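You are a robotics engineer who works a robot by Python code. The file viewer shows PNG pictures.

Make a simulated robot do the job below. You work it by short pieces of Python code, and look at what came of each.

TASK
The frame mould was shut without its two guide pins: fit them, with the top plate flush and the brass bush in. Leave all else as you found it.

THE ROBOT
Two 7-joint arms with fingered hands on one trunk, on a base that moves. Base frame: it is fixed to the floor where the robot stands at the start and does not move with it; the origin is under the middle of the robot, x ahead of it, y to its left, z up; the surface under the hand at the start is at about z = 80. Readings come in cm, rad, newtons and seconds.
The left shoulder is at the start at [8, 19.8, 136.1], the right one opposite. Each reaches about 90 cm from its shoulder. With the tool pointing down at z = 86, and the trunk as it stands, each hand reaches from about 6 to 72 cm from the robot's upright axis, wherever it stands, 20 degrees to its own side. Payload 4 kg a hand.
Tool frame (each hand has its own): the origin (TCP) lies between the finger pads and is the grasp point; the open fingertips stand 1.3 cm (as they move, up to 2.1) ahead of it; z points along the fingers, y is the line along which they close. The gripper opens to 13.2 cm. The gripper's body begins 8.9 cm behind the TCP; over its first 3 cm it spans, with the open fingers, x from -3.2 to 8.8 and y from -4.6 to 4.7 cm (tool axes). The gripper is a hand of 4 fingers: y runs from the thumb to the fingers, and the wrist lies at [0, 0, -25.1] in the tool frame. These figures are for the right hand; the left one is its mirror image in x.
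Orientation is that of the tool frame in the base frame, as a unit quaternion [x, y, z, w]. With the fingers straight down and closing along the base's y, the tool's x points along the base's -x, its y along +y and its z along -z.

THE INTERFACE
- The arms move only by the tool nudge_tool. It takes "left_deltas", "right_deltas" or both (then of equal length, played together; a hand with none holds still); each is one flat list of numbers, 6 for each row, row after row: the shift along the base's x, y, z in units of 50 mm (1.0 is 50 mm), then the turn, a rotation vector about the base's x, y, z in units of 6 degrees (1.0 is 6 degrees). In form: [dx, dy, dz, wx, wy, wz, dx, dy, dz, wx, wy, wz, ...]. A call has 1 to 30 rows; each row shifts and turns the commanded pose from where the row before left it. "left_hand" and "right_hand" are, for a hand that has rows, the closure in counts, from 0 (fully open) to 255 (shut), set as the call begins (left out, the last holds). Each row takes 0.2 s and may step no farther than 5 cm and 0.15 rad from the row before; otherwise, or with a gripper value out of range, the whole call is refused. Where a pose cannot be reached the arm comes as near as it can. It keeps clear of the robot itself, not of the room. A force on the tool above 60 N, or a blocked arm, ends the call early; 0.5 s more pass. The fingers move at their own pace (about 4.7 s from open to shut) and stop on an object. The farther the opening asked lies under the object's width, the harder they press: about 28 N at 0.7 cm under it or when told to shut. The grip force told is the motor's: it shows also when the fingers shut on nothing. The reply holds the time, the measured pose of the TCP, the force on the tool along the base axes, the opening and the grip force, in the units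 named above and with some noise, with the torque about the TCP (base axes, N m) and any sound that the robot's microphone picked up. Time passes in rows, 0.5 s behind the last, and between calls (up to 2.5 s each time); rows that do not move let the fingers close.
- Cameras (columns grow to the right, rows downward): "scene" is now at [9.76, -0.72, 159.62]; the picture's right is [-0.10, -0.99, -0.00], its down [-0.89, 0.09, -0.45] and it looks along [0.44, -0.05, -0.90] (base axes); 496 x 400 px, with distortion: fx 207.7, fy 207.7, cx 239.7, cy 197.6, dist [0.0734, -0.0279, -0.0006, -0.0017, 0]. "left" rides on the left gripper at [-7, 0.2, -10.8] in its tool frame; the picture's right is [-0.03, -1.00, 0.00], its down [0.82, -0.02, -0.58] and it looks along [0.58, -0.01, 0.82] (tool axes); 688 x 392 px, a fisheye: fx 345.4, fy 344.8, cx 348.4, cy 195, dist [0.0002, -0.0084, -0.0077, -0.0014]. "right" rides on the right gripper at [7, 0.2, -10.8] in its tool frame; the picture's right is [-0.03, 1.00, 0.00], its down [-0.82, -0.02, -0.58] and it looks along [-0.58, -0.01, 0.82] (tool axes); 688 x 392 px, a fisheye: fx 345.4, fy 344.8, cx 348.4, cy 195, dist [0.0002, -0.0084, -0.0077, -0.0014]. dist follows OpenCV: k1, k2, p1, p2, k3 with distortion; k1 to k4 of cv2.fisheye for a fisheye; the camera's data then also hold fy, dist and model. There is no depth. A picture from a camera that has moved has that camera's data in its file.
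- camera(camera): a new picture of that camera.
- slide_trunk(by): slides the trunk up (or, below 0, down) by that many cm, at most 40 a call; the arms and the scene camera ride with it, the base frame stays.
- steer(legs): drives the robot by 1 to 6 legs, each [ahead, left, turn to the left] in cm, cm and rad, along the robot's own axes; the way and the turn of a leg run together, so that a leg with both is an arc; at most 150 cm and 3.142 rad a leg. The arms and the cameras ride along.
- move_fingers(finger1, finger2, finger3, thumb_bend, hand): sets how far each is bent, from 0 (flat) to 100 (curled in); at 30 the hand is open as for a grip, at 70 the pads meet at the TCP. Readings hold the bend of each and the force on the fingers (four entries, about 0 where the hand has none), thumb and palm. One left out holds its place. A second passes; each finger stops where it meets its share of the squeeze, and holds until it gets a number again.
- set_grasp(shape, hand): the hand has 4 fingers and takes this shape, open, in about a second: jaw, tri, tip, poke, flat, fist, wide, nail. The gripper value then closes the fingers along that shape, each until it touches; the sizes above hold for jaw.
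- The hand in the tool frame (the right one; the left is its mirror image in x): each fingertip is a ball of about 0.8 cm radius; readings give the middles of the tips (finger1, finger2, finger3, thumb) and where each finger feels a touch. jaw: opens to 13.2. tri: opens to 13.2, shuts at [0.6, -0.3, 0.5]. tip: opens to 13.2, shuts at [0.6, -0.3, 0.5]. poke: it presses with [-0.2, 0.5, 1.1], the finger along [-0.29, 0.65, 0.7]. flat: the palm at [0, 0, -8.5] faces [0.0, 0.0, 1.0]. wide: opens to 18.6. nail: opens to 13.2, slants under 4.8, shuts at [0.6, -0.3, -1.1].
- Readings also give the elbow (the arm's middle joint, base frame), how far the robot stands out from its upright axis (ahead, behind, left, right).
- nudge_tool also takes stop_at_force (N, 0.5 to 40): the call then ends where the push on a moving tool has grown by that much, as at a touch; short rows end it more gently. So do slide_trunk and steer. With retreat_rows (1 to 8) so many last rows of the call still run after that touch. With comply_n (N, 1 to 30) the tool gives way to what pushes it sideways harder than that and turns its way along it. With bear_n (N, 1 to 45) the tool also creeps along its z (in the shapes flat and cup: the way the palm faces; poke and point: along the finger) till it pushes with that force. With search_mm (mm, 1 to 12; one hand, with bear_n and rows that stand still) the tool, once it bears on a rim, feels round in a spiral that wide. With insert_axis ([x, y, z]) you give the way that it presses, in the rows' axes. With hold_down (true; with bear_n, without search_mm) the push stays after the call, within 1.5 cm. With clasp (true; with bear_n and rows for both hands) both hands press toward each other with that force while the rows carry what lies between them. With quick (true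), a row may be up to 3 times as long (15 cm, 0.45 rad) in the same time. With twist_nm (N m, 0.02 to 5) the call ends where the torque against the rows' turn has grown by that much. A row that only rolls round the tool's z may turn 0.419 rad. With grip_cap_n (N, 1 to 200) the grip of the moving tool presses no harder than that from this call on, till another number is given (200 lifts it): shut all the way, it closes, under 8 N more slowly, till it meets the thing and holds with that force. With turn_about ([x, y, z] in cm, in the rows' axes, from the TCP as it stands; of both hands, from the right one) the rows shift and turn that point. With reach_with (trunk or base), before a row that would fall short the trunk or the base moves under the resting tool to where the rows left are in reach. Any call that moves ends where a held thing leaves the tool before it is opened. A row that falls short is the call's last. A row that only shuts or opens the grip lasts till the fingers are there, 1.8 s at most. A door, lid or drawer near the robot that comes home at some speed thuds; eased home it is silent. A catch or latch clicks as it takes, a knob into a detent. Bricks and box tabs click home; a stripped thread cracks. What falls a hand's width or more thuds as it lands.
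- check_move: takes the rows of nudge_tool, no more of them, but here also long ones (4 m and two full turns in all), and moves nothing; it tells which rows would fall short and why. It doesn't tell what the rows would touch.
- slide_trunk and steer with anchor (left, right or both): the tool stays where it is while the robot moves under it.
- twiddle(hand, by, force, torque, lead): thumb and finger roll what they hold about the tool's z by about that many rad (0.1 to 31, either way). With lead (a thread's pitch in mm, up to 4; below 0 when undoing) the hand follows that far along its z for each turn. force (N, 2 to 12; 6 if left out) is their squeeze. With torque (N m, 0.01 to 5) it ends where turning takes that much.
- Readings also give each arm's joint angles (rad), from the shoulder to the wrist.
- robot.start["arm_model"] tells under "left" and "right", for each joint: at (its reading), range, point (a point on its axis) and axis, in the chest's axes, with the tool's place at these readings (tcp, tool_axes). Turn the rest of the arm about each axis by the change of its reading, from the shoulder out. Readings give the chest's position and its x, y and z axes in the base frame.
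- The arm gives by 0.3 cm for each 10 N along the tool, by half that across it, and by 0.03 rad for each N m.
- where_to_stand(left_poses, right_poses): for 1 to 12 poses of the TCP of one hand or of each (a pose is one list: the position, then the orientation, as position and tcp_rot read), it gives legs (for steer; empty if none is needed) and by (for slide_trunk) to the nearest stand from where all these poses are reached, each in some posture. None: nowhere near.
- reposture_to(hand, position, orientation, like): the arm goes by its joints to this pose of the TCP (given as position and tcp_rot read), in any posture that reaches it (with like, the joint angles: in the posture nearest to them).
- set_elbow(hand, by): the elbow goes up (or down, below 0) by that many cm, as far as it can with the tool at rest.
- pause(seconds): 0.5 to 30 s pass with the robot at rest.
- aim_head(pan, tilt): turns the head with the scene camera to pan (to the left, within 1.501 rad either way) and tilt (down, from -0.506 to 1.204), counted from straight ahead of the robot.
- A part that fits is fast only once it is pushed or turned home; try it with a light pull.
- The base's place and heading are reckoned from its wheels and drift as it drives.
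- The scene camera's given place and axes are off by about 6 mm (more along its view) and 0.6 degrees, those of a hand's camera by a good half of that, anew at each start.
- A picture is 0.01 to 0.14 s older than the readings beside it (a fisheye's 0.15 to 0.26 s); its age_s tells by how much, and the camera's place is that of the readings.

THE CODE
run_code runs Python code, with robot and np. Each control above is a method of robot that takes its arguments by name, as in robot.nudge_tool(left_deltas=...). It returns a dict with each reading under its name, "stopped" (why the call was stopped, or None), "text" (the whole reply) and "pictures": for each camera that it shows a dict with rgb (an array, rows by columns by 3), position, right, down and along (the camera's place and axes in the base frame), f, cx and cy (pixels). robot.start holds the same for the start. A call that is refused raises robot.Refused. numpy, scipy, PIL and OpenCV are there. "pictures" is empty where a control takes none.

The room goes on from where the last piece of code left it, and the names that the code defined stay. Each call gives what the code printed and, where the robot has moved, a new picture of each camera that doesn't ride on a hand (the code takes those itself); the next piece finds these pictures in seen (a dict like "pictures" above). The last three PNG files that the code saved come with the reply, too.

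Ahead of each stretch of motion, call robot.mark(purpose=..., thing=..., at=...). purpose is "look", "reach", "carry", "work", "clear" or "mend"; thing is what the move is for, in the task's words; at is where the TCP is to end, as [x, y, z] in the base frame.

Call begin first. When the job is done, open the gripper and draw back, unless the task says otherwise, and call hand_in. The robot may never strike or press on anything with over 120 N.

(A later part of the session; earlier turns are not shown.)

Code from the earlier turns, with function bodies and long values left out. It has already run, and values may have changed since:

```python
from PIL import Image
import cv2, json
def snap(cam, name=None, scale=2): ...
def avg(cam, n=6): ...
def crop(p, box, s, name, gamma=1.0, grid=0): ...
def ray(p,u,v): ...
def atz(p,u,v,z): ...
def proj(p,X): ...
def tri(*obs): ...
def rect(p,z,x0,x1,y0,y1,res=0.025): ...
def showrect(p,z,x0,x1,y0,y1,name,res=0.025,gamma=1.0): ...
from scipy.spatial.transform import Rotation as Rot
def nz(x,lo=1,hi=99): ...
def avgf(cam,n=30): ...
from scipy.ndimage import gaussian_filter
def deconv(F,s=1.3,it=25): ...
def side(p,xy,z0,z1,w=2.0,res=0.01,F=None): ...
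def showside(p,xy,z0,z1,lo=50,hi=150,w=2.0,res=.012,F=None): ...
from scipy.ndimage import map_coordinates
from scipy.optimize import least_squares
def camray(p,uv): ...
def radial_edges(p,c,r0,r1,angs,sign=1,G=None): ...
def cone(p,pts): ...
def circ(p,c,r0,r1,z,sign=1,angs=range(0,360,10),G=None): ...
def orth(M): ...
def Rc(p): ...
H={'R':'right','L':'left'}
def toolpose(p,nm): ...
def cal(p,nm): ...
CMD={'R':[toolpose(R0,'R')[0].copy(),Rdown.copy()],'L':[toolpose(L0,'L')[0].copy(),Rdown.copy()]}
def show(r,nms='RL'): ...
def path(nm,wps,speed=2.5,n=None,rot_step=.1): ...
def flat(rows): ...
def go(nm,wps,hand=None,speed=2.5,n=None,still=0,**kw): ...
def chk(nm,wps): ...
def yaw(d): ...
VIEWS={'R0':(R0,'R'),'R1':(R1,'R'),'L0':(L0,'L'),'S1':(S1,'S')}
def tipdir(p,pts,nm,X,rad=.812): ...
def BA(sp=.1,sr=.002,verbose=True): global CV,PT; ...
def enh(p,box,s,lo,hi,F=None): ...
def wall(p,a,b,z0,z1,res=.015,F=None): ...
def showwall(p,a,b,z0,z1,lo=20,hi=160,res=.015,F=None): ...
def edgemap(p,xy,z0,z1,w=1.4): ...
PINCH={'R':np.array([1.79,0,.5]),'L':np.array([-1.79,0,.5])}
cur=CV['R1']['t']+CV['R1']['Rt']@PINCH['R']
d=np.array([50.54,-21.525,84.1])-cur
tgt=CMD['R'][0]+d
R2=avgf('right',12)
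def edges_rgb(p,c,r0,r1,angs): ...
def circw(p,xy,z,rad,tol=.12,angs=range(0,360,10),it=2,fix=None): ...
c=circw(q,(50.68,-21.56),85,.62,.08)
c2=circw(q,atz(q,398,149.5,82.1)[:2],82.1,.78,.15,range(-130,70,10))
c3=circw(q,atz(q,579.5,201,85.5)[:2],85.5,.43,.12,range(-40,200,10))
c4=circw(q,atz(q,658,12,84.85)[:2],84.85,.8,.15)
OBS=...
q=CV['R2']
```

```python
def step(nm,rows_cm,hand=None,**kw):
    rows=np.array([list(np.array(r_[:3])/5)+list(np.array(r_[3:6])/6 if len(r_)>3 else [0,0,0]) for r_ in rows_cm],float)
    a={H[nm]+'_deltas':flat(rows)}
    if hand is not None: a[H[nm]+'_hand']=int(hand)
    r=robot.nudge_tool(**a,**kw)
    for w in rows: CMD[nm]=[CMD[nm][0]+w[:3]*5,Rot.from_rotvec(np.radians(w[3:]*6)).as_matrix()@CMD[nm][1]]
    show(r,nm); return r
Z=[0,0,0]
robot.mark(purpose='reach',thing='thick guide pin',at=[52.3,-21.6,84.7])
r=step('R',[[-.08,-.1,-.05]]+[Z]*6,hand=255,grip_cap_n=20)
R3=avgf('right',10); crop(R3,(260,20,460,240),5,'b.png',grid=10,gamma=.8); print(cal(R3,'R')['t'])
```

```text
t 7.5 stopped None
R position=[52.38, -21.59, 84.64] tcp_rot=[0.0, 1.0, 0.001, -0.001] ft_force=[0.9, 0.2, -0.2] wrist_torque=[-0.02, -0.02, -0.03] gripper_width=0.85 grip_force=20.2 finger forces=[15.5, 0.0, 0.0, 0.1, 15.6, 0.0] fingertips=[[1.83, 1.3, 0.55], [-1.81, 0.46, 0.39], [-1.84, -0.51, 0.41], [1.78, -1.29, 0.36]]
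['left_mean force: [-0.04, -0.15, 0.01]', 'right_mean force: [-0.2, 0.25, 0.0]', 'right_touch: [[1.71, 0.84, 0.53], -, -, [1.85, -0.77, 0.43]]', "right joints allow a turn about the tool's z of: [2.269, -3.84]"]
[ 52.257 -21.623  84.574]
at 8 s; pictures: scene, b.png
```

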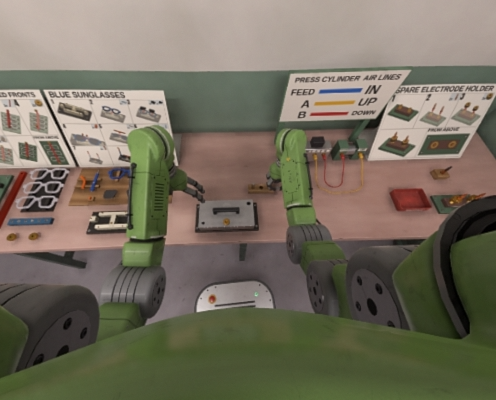

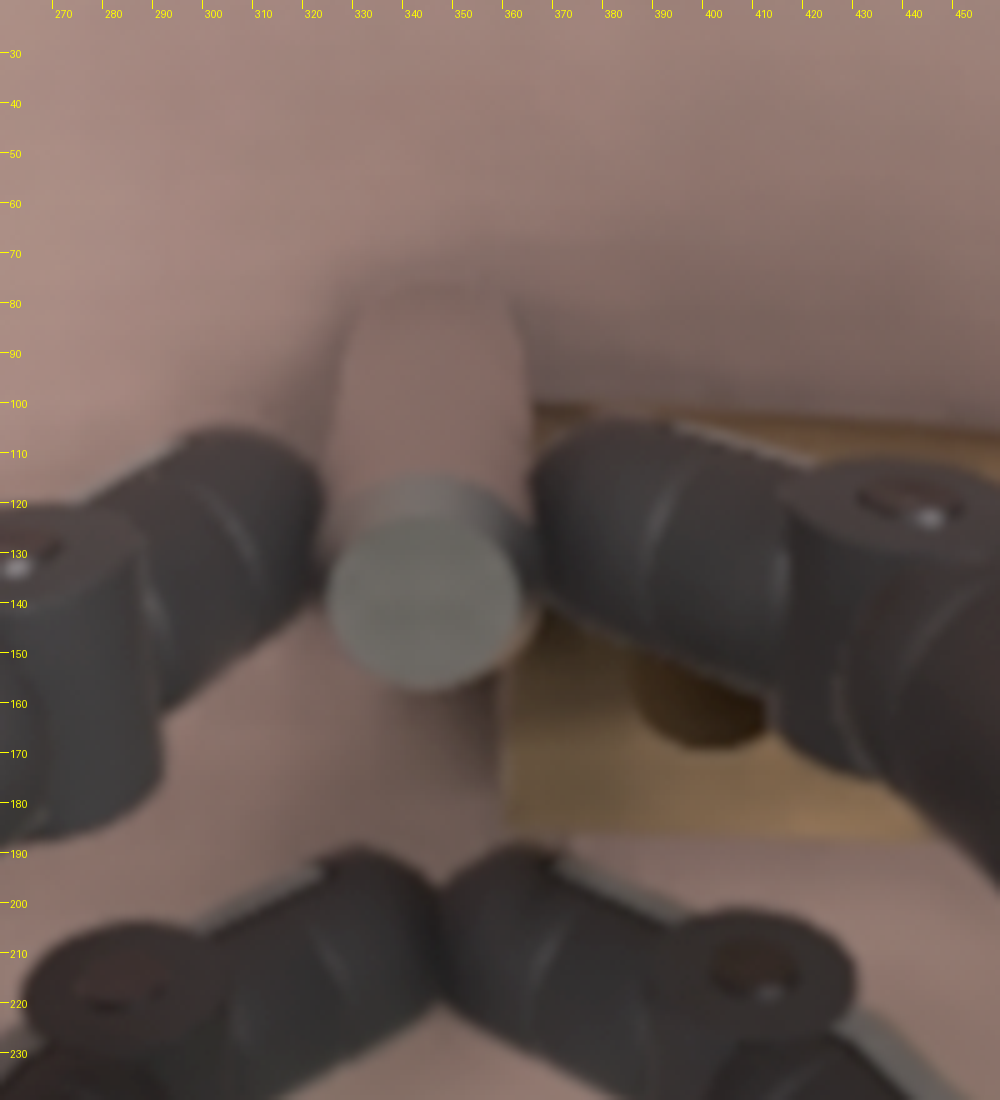

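```python
G=CMD['R'][0].copy(); dxy=(PT['bigP']-PT['pinB'])*[1,1,0]
tgt=G+dxy+[0,0,5.45]
robot.mark(purpose='carry',thing='thick guide pin',at=[float(v) for v in tgt])
r=go('R',[(G+[-.1,-.05,2.6],),(G+[-.8,.4,5.2],),(G+dxy*.3+[-.5,0,6.6],),(G+dxy*.9+[0,0,6.6],),(tgt,)],speed=1.3,still=1)
R4=avgf('right',16); L4=avgf('left',16)
crop(R4,(0,0,688,392),2,'a.png'); crop(R4,(280,30,420,170),8,'b.png',grid=10,gamma=.8); crop(L4,(590,70,688,160),11,'c.png',grid=10,gamma=.8)
print(cal(R4,'R')['t'],cal(L4,'L')['t'],CMD['R'][0])
```

```text
t 11.1 stopped None
R position=[46.31, -8.8, 90.19] tcp_rot=[0.0, 1.0, 0.001, -0.001] ft_force=[-0.7, -0.4, -0.8] wrist_torque=[0.01, -0.06, -0.03] gripper_width=0.84 grip_force=20.2 finger forces=[17.7, 0.0, 0.0, 0.0, 17.8, 0.1] fingertips=[[1.83, 1.3, 0.55], [-1.81, 0.46, 0.39], [-1.84, -0.51, 0.41], [1.81, -1.26, 0.45]]
['right_touch: [[1.79, 0.78, 0.44], -, -, [1.82, -0.75, 0.42]]', "right joints allow a turn about the tool's z of: [2.443, -4.189]"]
[46.29  -8.779 90.2  ] [43.438 15.108 97.028] [46.407 -8.97  90.114]
at 11 s; pictures: scene, a.png, b.png, c.png
```

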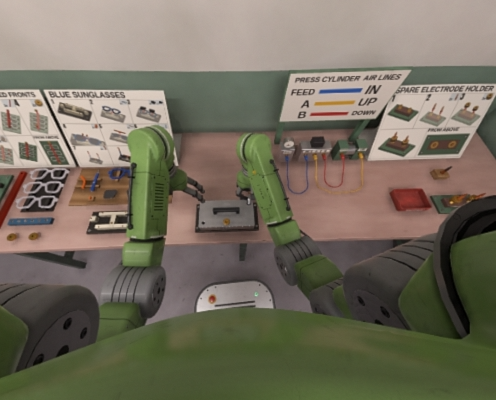

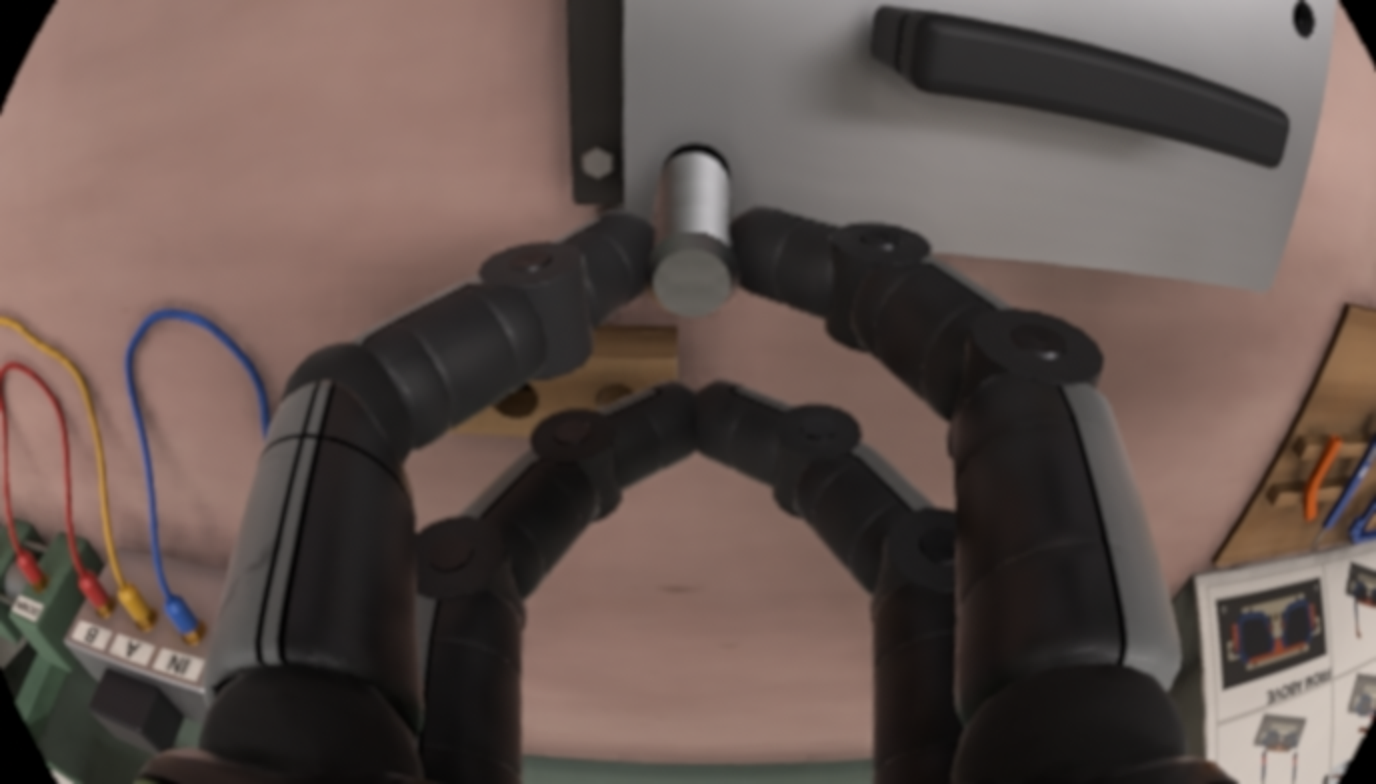

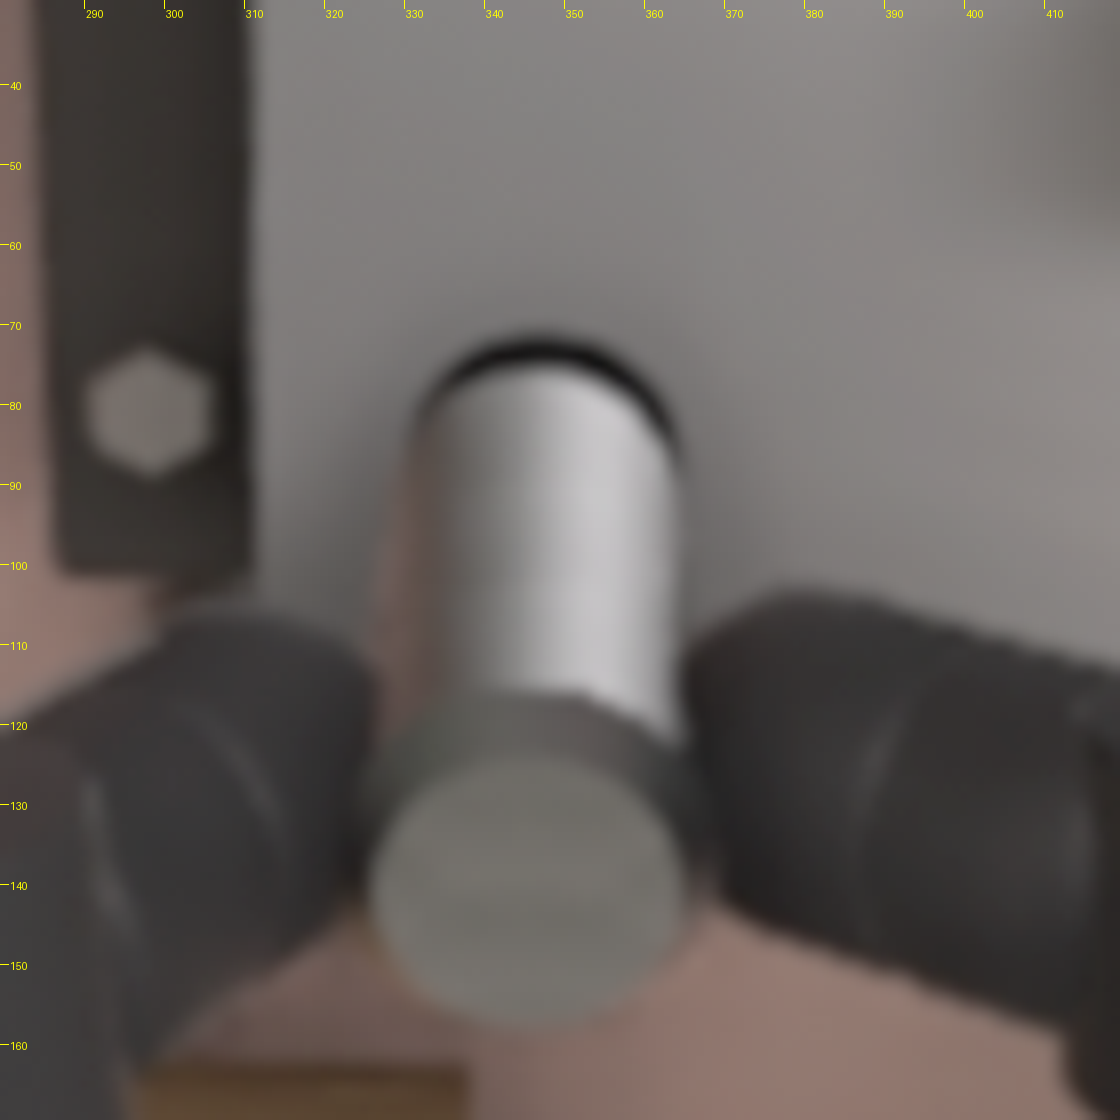

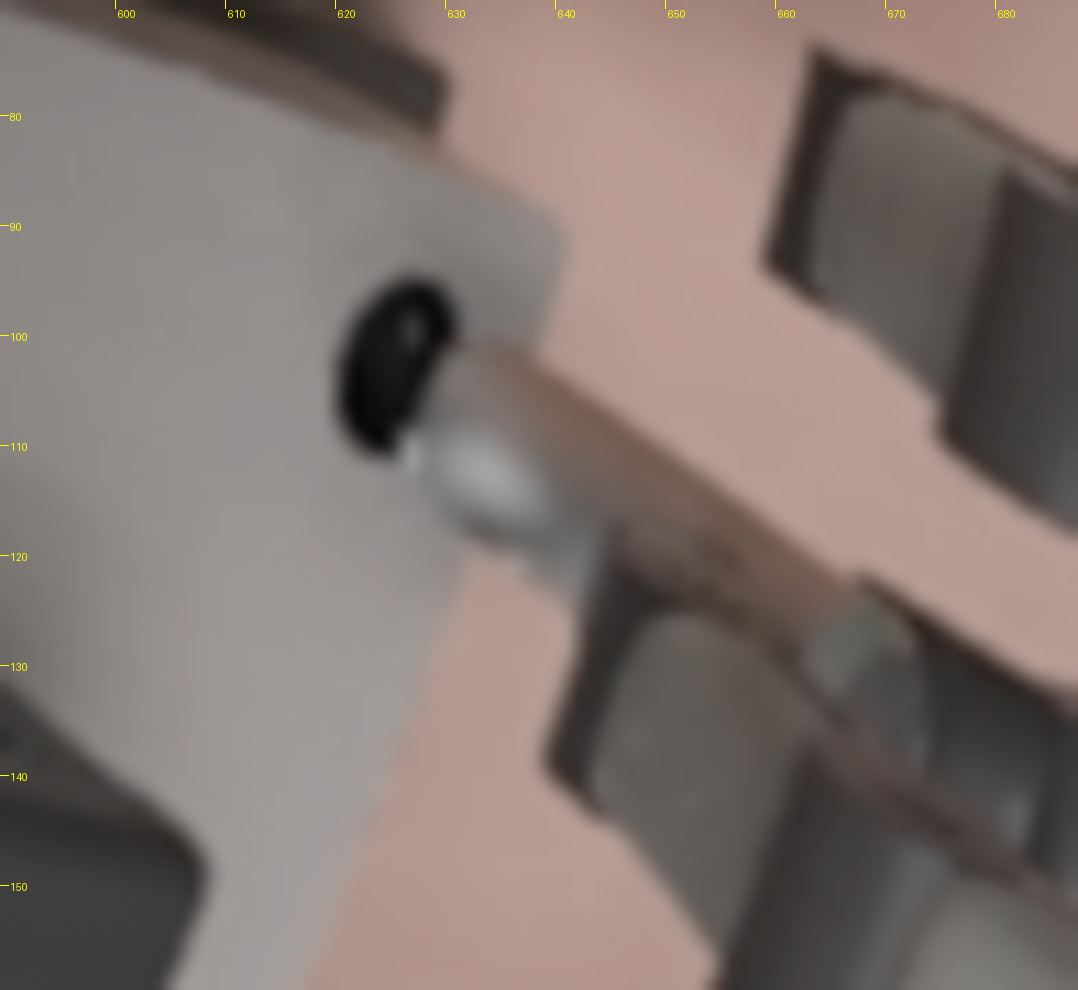

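```python
q=cal(R4,'R')
c=circw(q,atz(q,347.3,87.3,84.85)[:2],84.85,.8,.08,range(115,250,6),fix=.8); print(c)
c2=circw(q,atz(q,652,9.5,84.85)[:2],84.85,.58,.2); print(c2)
VIEWS['R4']=(R4,'R')
OBS+=[('bigP','R4',*c['uv'],.5),('smallP','R4',*c2['uv'],.3),('boltFR','R4',298.2,81,.5),('blkC2b','R4',338,162.6,.8)]
BA()
def withimg(q,p): q=dict(q); q['F']=p['F']; q['rgb']=p['rgb']; return q
qL=withimg(CV['L0'],L4)
Image.fromarray(np.hstack([showside(qL,PT['bigP'][:2],83,93,20,200),showside(CV['R4'],PT['bigP'][:2],83,93,20,200)])).save('a.png')
Image.fromarray(np.hstack([edgemap(qL,PT['bigP'][:2],84,91.5),edgemap(CV['R4'],PT['bigP'][:2],84,91.5)])).save('b.png')
q=CV['R4']; zt=q['t'][2]+.42; print(circw(q,atz(q,345.2,141,zt)[:2],zt,.62,.06), zt)
```

```text
{'xy': array([44.552, -8.73 ]), 'd': 1.6, 'res': 0.008, 'n': 22, 'uv': array([346.94,  87.42])}
{'xy': array([37.978,  9.3  ]), 'd': 1.124, 'res': 0.008, 'n': 27, 'uv': array([651.52,   9.42])}
R [-0.265  0.043  0.19 ] [-0.032 -0.093 -0.04 ]
L [-0.042  0.03   0.278] [-0.063 -0.171  0.194]
S [ 0.375 -0.102 -0.221] [ 0.226  0.415 -0.838]
R0 [-0.013 -0.043 -0.006] [ 0.03  -0.022 -0.002] t [ 46.657 -26.203  94.584]
R1 [ 0.196 -0.053 -0.125] [-0.037 -0.    -0.068] t [ 51.091 -21.175  88.381]
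L0 [-0.093  0.16   0.025] [ 0.02   0.006 -0.021] t [43.337 15.25  97.065]
S1 [-0.001 -0.007  0.005] [-0.026 -0.009  0.014] t [  9.799  -0.707 159.675]
R2 [-0.092  0.071  0.01 ] [-0.027  0.024  0.082] t [ 52.435 -21.395  84.749]
R4 [ 0.026 -0.062 -0.017] [-0.004 -0.014 -0.002] t [46.316 -8.842 90.183]
baseFRb [ 46.543 -12.573  79.925] [0.083 0.085 0.142]
bigP [44.631 -8.804 84.733] [0.064 0.065 0.094]
blkC [ 54.407 -21.036  82.023] [0.098 0.064 0.115]
blkC2 [51.585 -9.678 82.021] [0.086 0.078 0.112]
blkC2b [51.605 -9.615 79.926] [0.094 0.076 0.133]
blkL [ 53.266 -11.625  82.025] [0.1   0.093 0.111]
blkM [ 53.025 -15.368  82.024] [0.089 0.063 0.111]
blkR [ 52.812 -19.147  82.024] [0.085 0.058 0.111]
boltFL [46.514 11.651 81.347] [0.09  0.115 0.12 ]
boltFR [ 45.18  -11.644  81.347] [0.072 0.068 0.118]
boltNL [37.46  12.167 81.347] [0.107 0.117 0.12 ]
bush [37.344  0.546 85.543] [0.124 0.14  0.195]
feed1 [ 67.228 -30.327  86.132] [0.342 0.134 0.228]
feed2 [ 67.233 -26.711  86.27 ] [0.348 0.1   0.229]
feed3 [ 67.112 -26.707  87.815] [0.336 0.097 0.205]
pinB [ 50.469 -21.497  85.28 ] [0.139 0.059 0.265]
pinS [ 53.241 -11.631  85.516] [0.085 0.075 0.1  ]
smallP [38.002  9.309 84.733] [0.081 0.102 0.095]
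bad [(('pinB', 'R0'), np.float64(7.4))] tips [1.  2.1 2.  0.7 1.1 1.2 0.9 1.  2.5 1.2 0.8 1.1]
{'xy': array([44.641, -8.826]), 'd': 1.256, 'res': 0.008, 'n': 33, 'uv': array([345.35, 141.36])} 90.60308462413015
at 11 s; pictures: a.png, b.png
```

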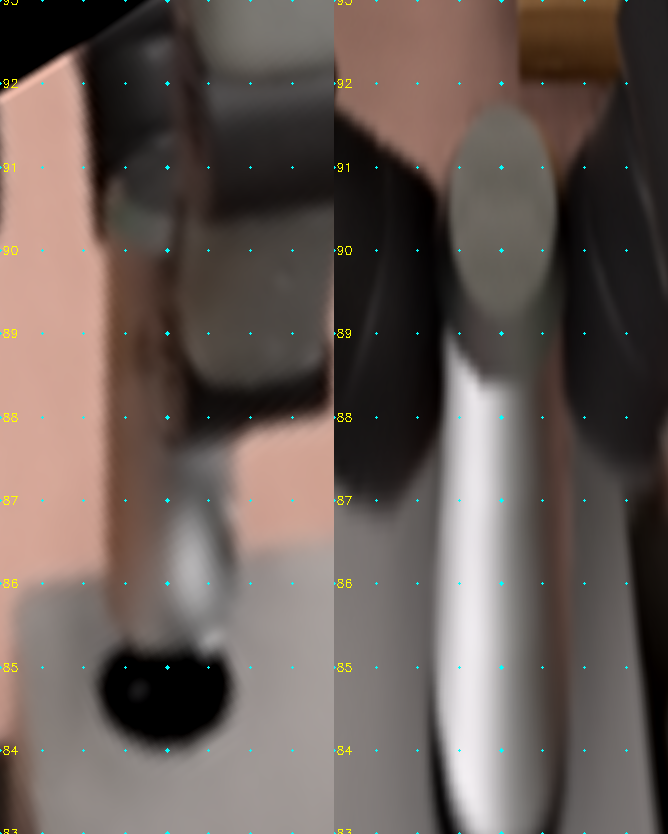

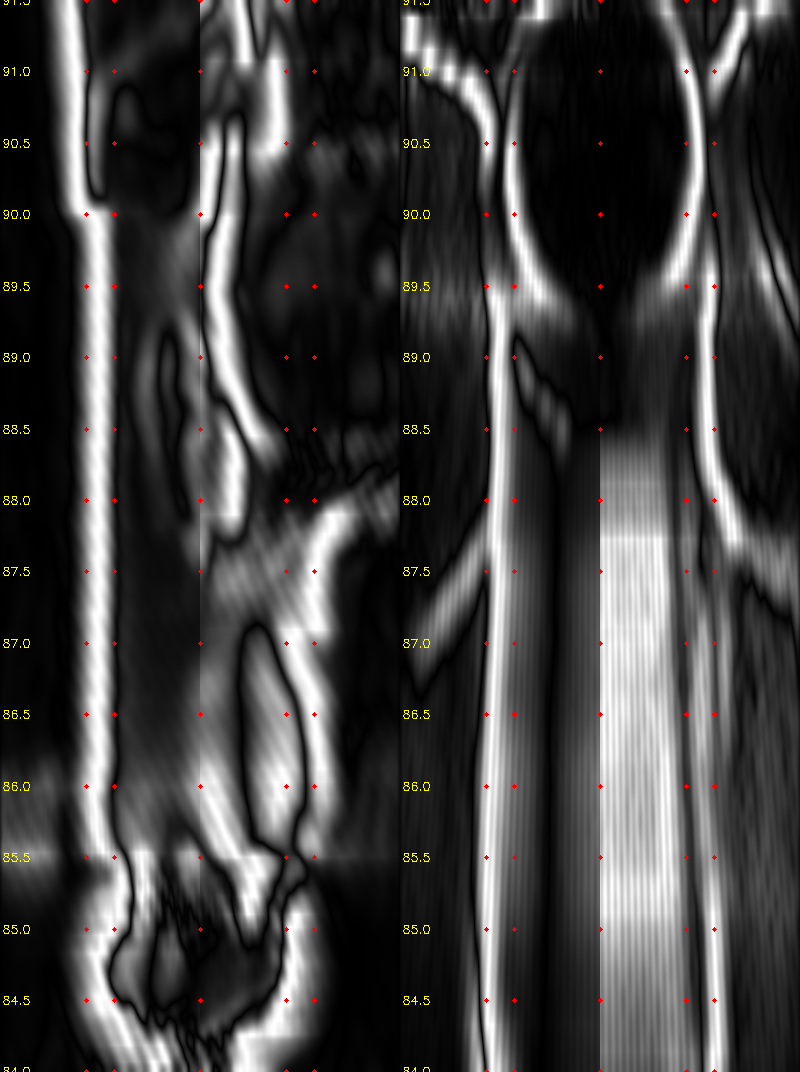

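```python
robot.mark(purpose='work',thing='thick guide pin',at=[46.4,-8.9,86.2])
H0=CMD['R'][0].copy()
r=step('R',[[.04,0,-.3]]+[[0,0,-.3]]*12,stop_at_force=7)
R5=avgf('right',8); L5=avgf('left',8)
crop(R5,(280,30,420,190),6,'b.png',grid=10,gamma=.8); crop(L5,(590,70,688,160),9,'c.png',grid=10,gamma=.8)
print(cal(R5,'R')['t'],CMD['R'][0])
```

```text
t 14.5 stopped None
R position=[46.42, -8.95, 86.29] tcp_rot=[0.001, 1.0, 0.001, -0.001] ft_force=[-1.0, 1.1, -1.0] wrist_torque=[0.06, -0.01, -0.03] gripper_width=0.78 grip_force=19.8 finger forces=[19.1, 0.0, 0.0, 0.0, 17.8, 0.1] fingertips=[[1.83, 1.3, 0.55], [-1.81, 0.46, 0.39], [-1.84, -0.51, 0.41], [1.76, -1.18, 0.55]]
['right_touch: [[1.77, 0.83, 0.5], -, -, [1.83, -0.71, 0.52]]', "right joints allow a turn about the tool's z of: [2.094, -4.189]"]
[46.404 -8.854 86.329] [46.447 -8.97  86.214]
at 15 s; pictures: scene, b.png, c.png
```

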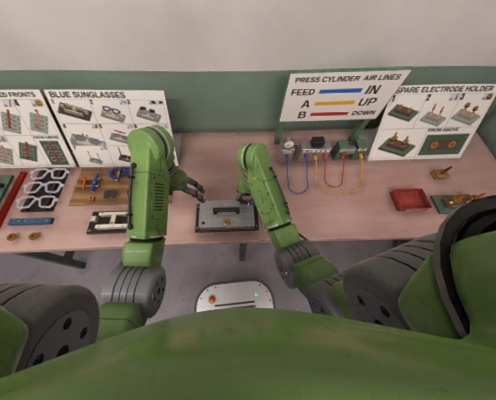

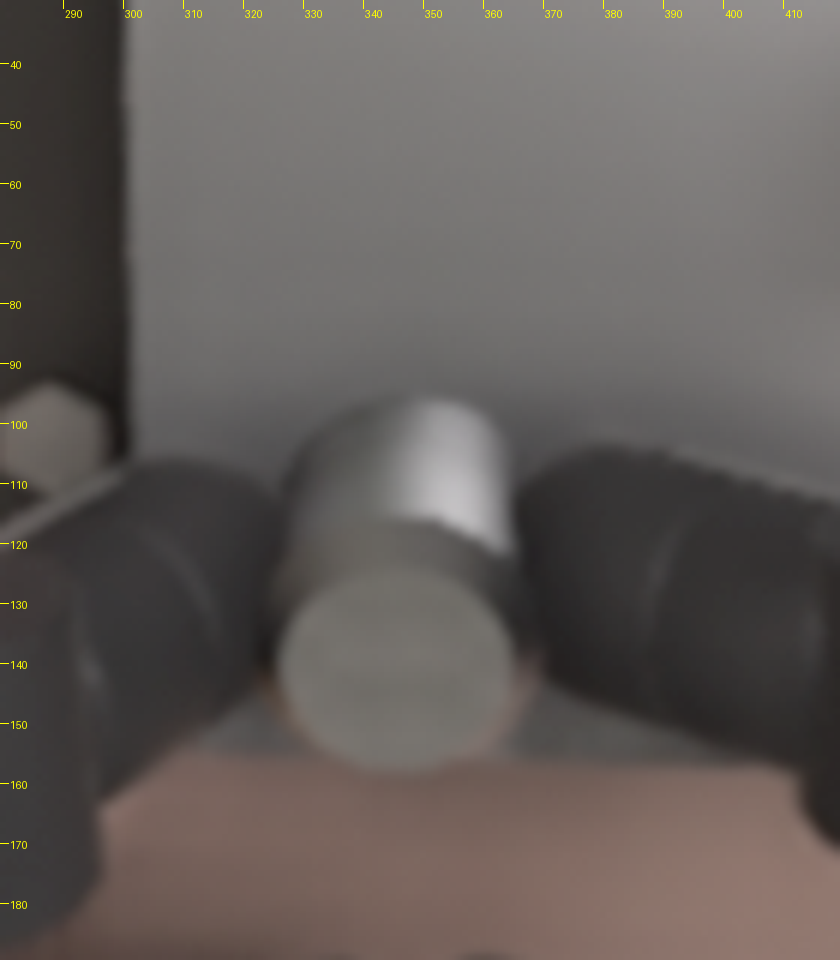

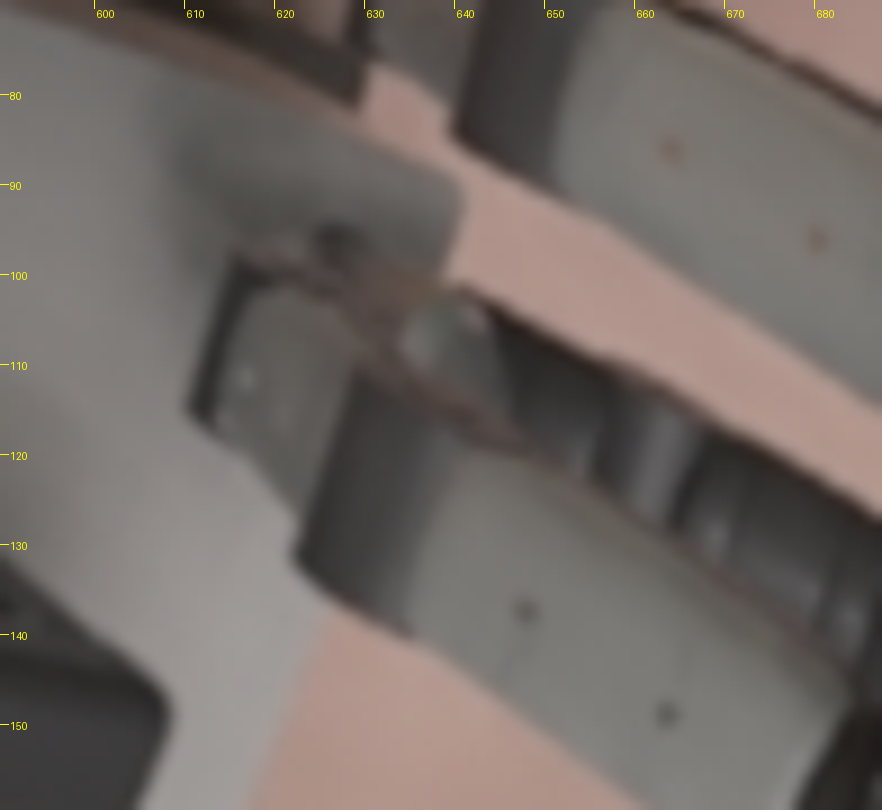

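```python
robot.mark(purpose='clear',thing='thick guide pin',at=[46.4,-8.9,88.3])
r=step('R',[Z]*4+[[0,0,.5],[0,0,.8],[0,0,.7]],hand=200)
R6=avgf('right',12); L6=avgf('left',12)
crop(R6,(0,0,688,392),2,'a.png');crop(R6,(280,30,420,190),6,'b.png',grid=10,gamma=.8)
Image.fromarray(np.hstack([showside(withimg(CV['L0'],L5),PT['bigP'][:2],83,89,20,200),showside(withimg(CV['L0'],L6),PT['bigP'][:2],83,89,20,200),np.array(crop(L6,(600,75,670,125),10,'c.png',grid=10,gamma=.8))])).save('c.png')
```

```text
t 17.2 stopped None
R position=[46.33, -8.84, 88.09] tcp_rot=[0.0, 1.0, 0.001, -0.001] ft_force=[-0.1, -0.3, 0.5] wrist_torque=[-0.05, -0.02, 0.0] gripper_width=2.77 grip_force=0.1 finger forces=[0.1, 0.0, 0.0, 0.0, 0.1, 0.1] fingertips=[[1.85, 2.26, 0.58], [-1.75, 2.21, 0.47], [-1.77, -2.17, 0.53], [1.74, -2.21, 0.51]]
["right joints allow a turn about the tool's z of: [2.269, -4.189]"]
at 17 s; pictures: scene, a.png, b.png, c.png
```

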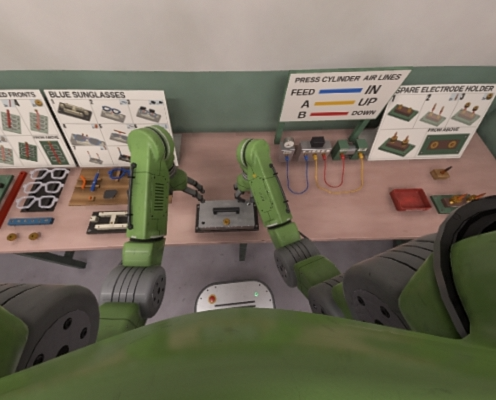

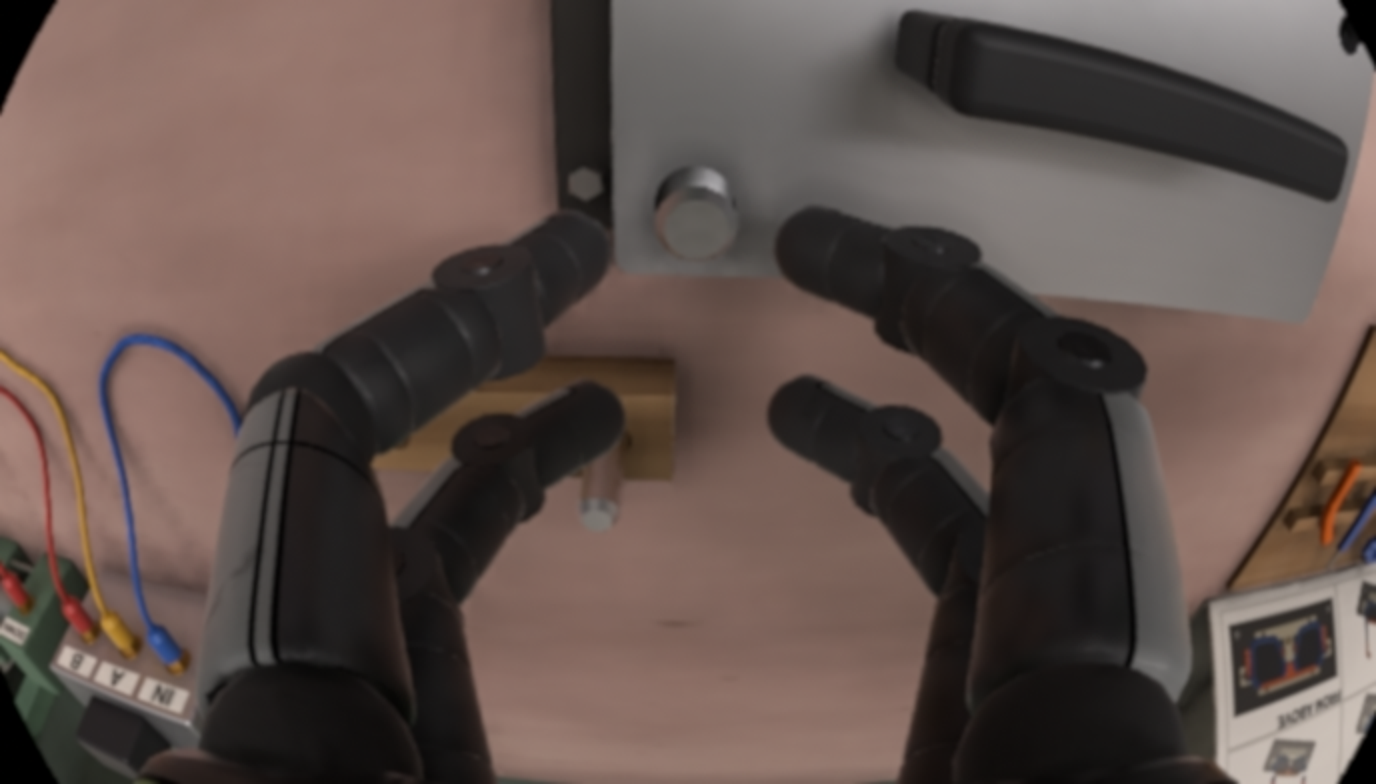

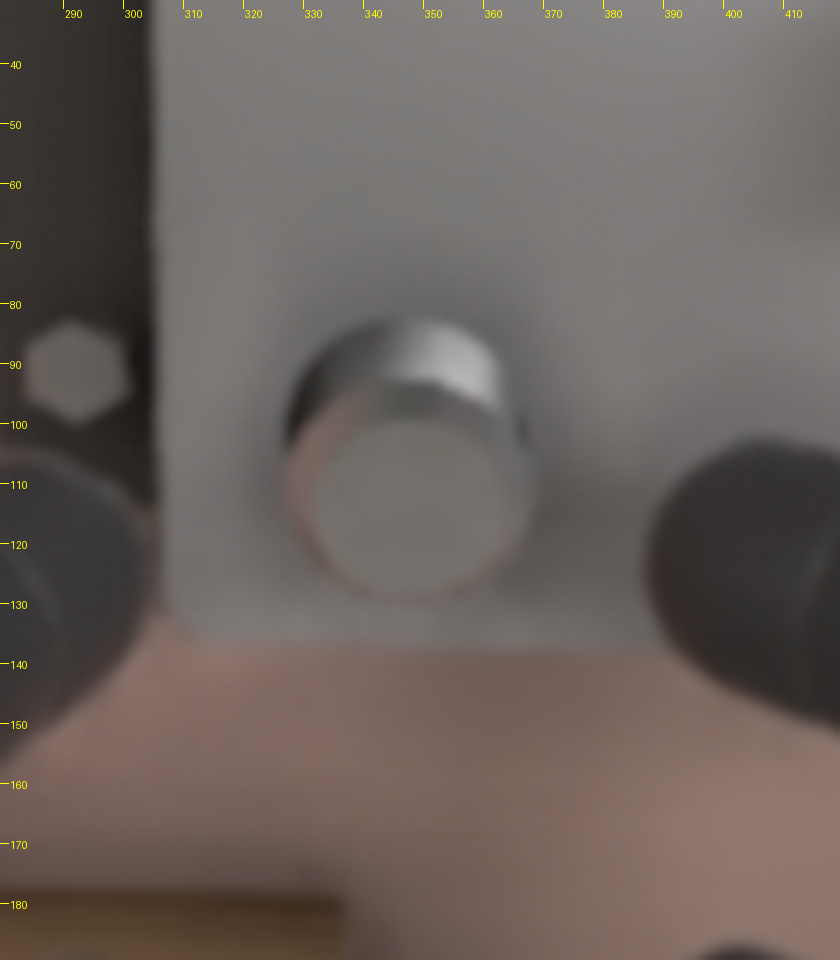

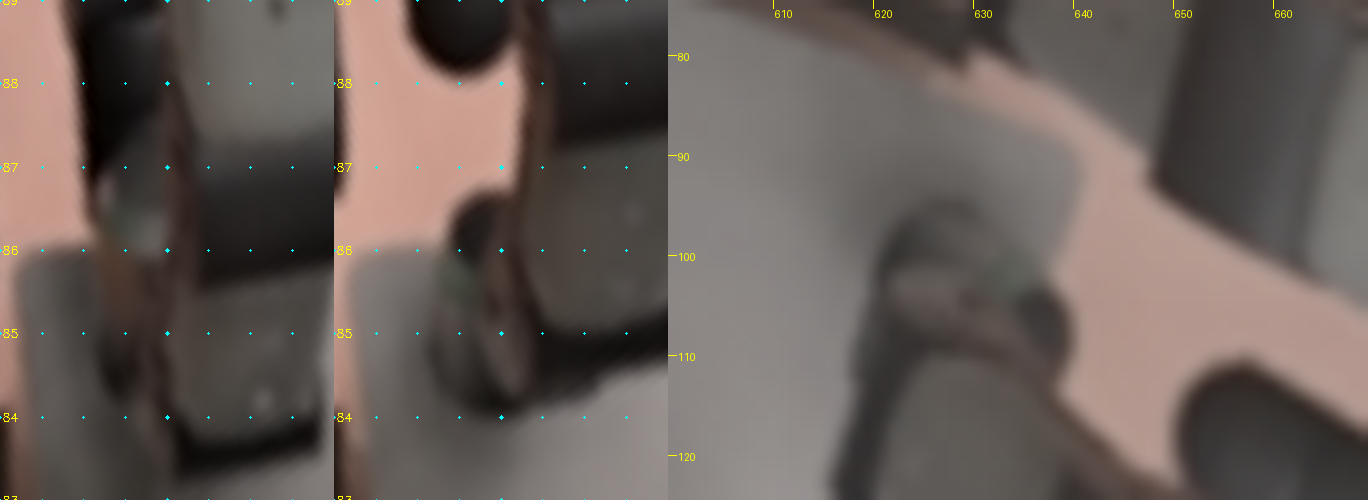

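```python
robot.mark(purpose='work',thing='thick guide pin',at=[46.4,-8.9,87.2])
P0=CMD['R'][0].copy()
r=step('R',[Z]*5+[[0,0,-.2]]*12,hand=255,stop_at_force=20)
R7=avgf('right',4); L7=avgf('left',6)
crop(R7,(280,30,420,190),6,'b.png',grid=10,gamma=.8);crop(L7,(600,75,670,125),10,'c.png',grid=10,gamma=.8)
print(cal(R7,'R')['t'],P0)
```

```text
t 21.2 stopped stopped in row 13 (right hand): the force on the tool changed by as much as was asked; the commanded pose now lies on the row's line, as far along as the tool got
R position=[46.69, -8.87, 87.71] tcp_rot=[0.0, 1.0, 0.0, -0.004] ft_force=[0.7, -1.8, 4.5] wrist_torque=[0.01, 0.12, -0.01] gripper_width=0.0 grip_force=5.5 finger forces=[0.0, 0.0, 0.0, 0.0, 0.0, 0.0] fingertips=[[1.83, 0.69, 0.45], [-1.86, 0.6, 0.48], [-1.81, -0.58, 0.52], [1.87, -0.41, 0.6]]
["right joints allow a turn about the tool's z of: [2.094, -4.189]", "stopped in row 13 (right hand): the force on the tool changed by as much as was asked; the commanded pose now lies on the row's line, as far along as the tool got"]
[46.616 -8.839 87.794] [46.447 -8.97  88.214]
at 21 s; pictures: scene, b.png, c.png
```

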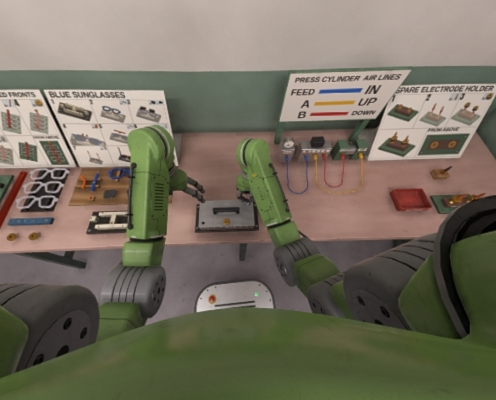

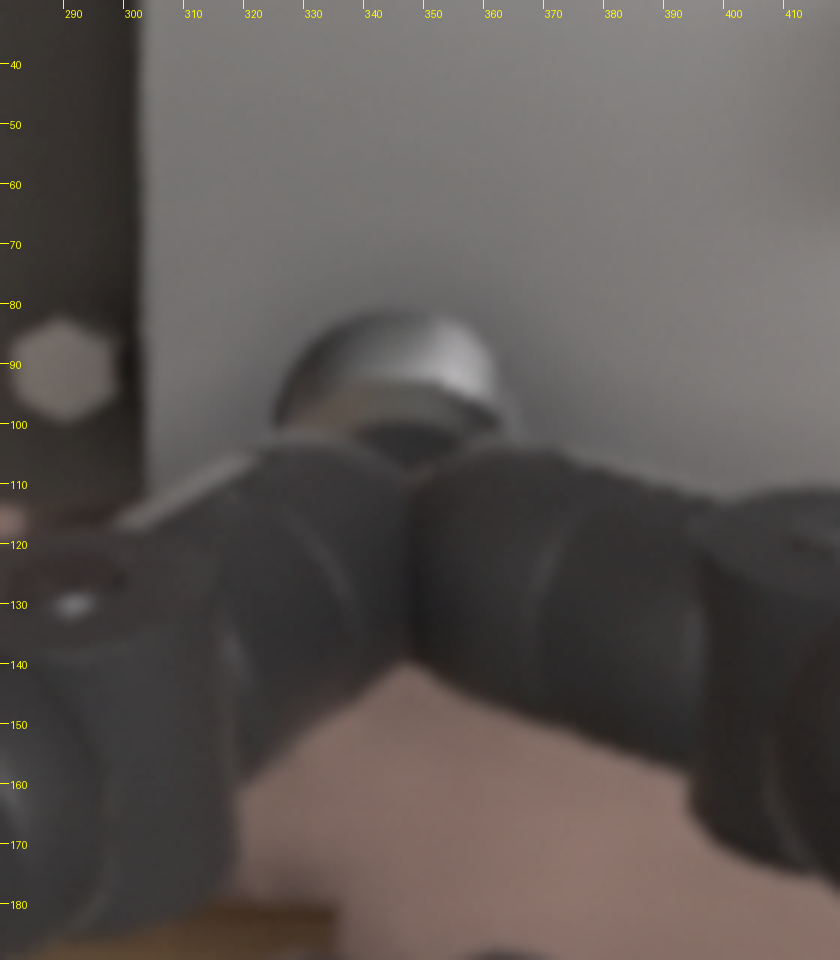

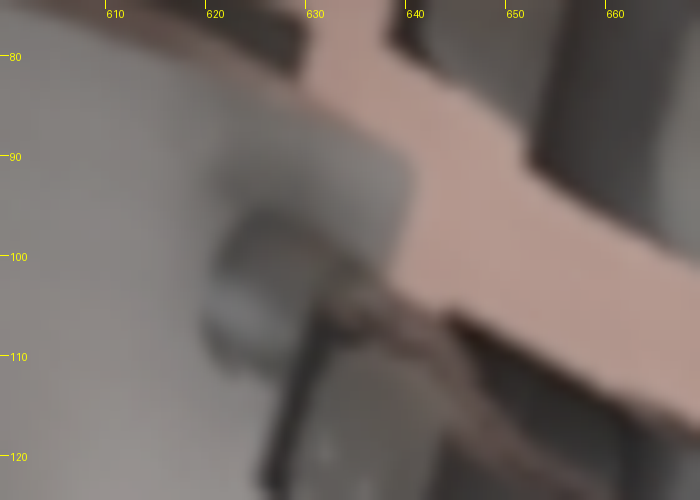

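```python
CMD['R'][0]=P0*[1,1,0]+[0,0,87.6]
tgt=np.array([55.05,-11.73,85.25])
robot.mark(purpose='reach',thing='thin guide pin',at=[float(v) for v in tgt])
r=go('R',[((46.6,-9.0,89.0),),((48.5,-9.6,90),),((53.5,-11.3,89.8),),((55.05,-11.73,88.2),),(tgt,)],hand=203,speed=1.2,still=1)
R8=avgf('right',12); L8=avgf('left',16)
q=cal(R8,'R'); print(q['t'])
crop(R8,(0,0,688,392),2,'a.png');crop(R8,(240,50,420,200),6,'b.png',grid=10,gamma=.8)
Image.fromarray(np.hstack([showside(withimg(CV['L0'],L6),PT['bigP'][:2],83,89,20,200),showside(withimg(CV['L0'],L8),PT['bigP'][:2],83,89,20,200),np.array(crop(L8,(600,75,670,125),10,'c.png',grid=10,gamma=.8))])).save('c.png')
```

```text
t 24.0 stopped None
R position=[55.14, -11.58, 85.14] tcp_rot=[-0.001, 1.0, 0.0, -0.001] ft_force=[0.4, -0.1, -0.6] wrist_torque=[-0.03, 0.01, -0.01] gripper_width=2.68 grip_force=0.0 finger forces=[0.0, 0.0, 0.1, 0.0, 0.0, 0.0] fingertips=[[1.78, 2.04, 0.57], [-1.84, 2.18, 0.51], [-1.79, -2.18, 0.5], [1.94, -2.06, 0.49]]
["right joints allow a turn about the tool's z of: [1.92, -4.014]"]
[ 55.102 -11.673  85.125]
at 24 s; pictures: scene, a.png, b.png, c.png
```

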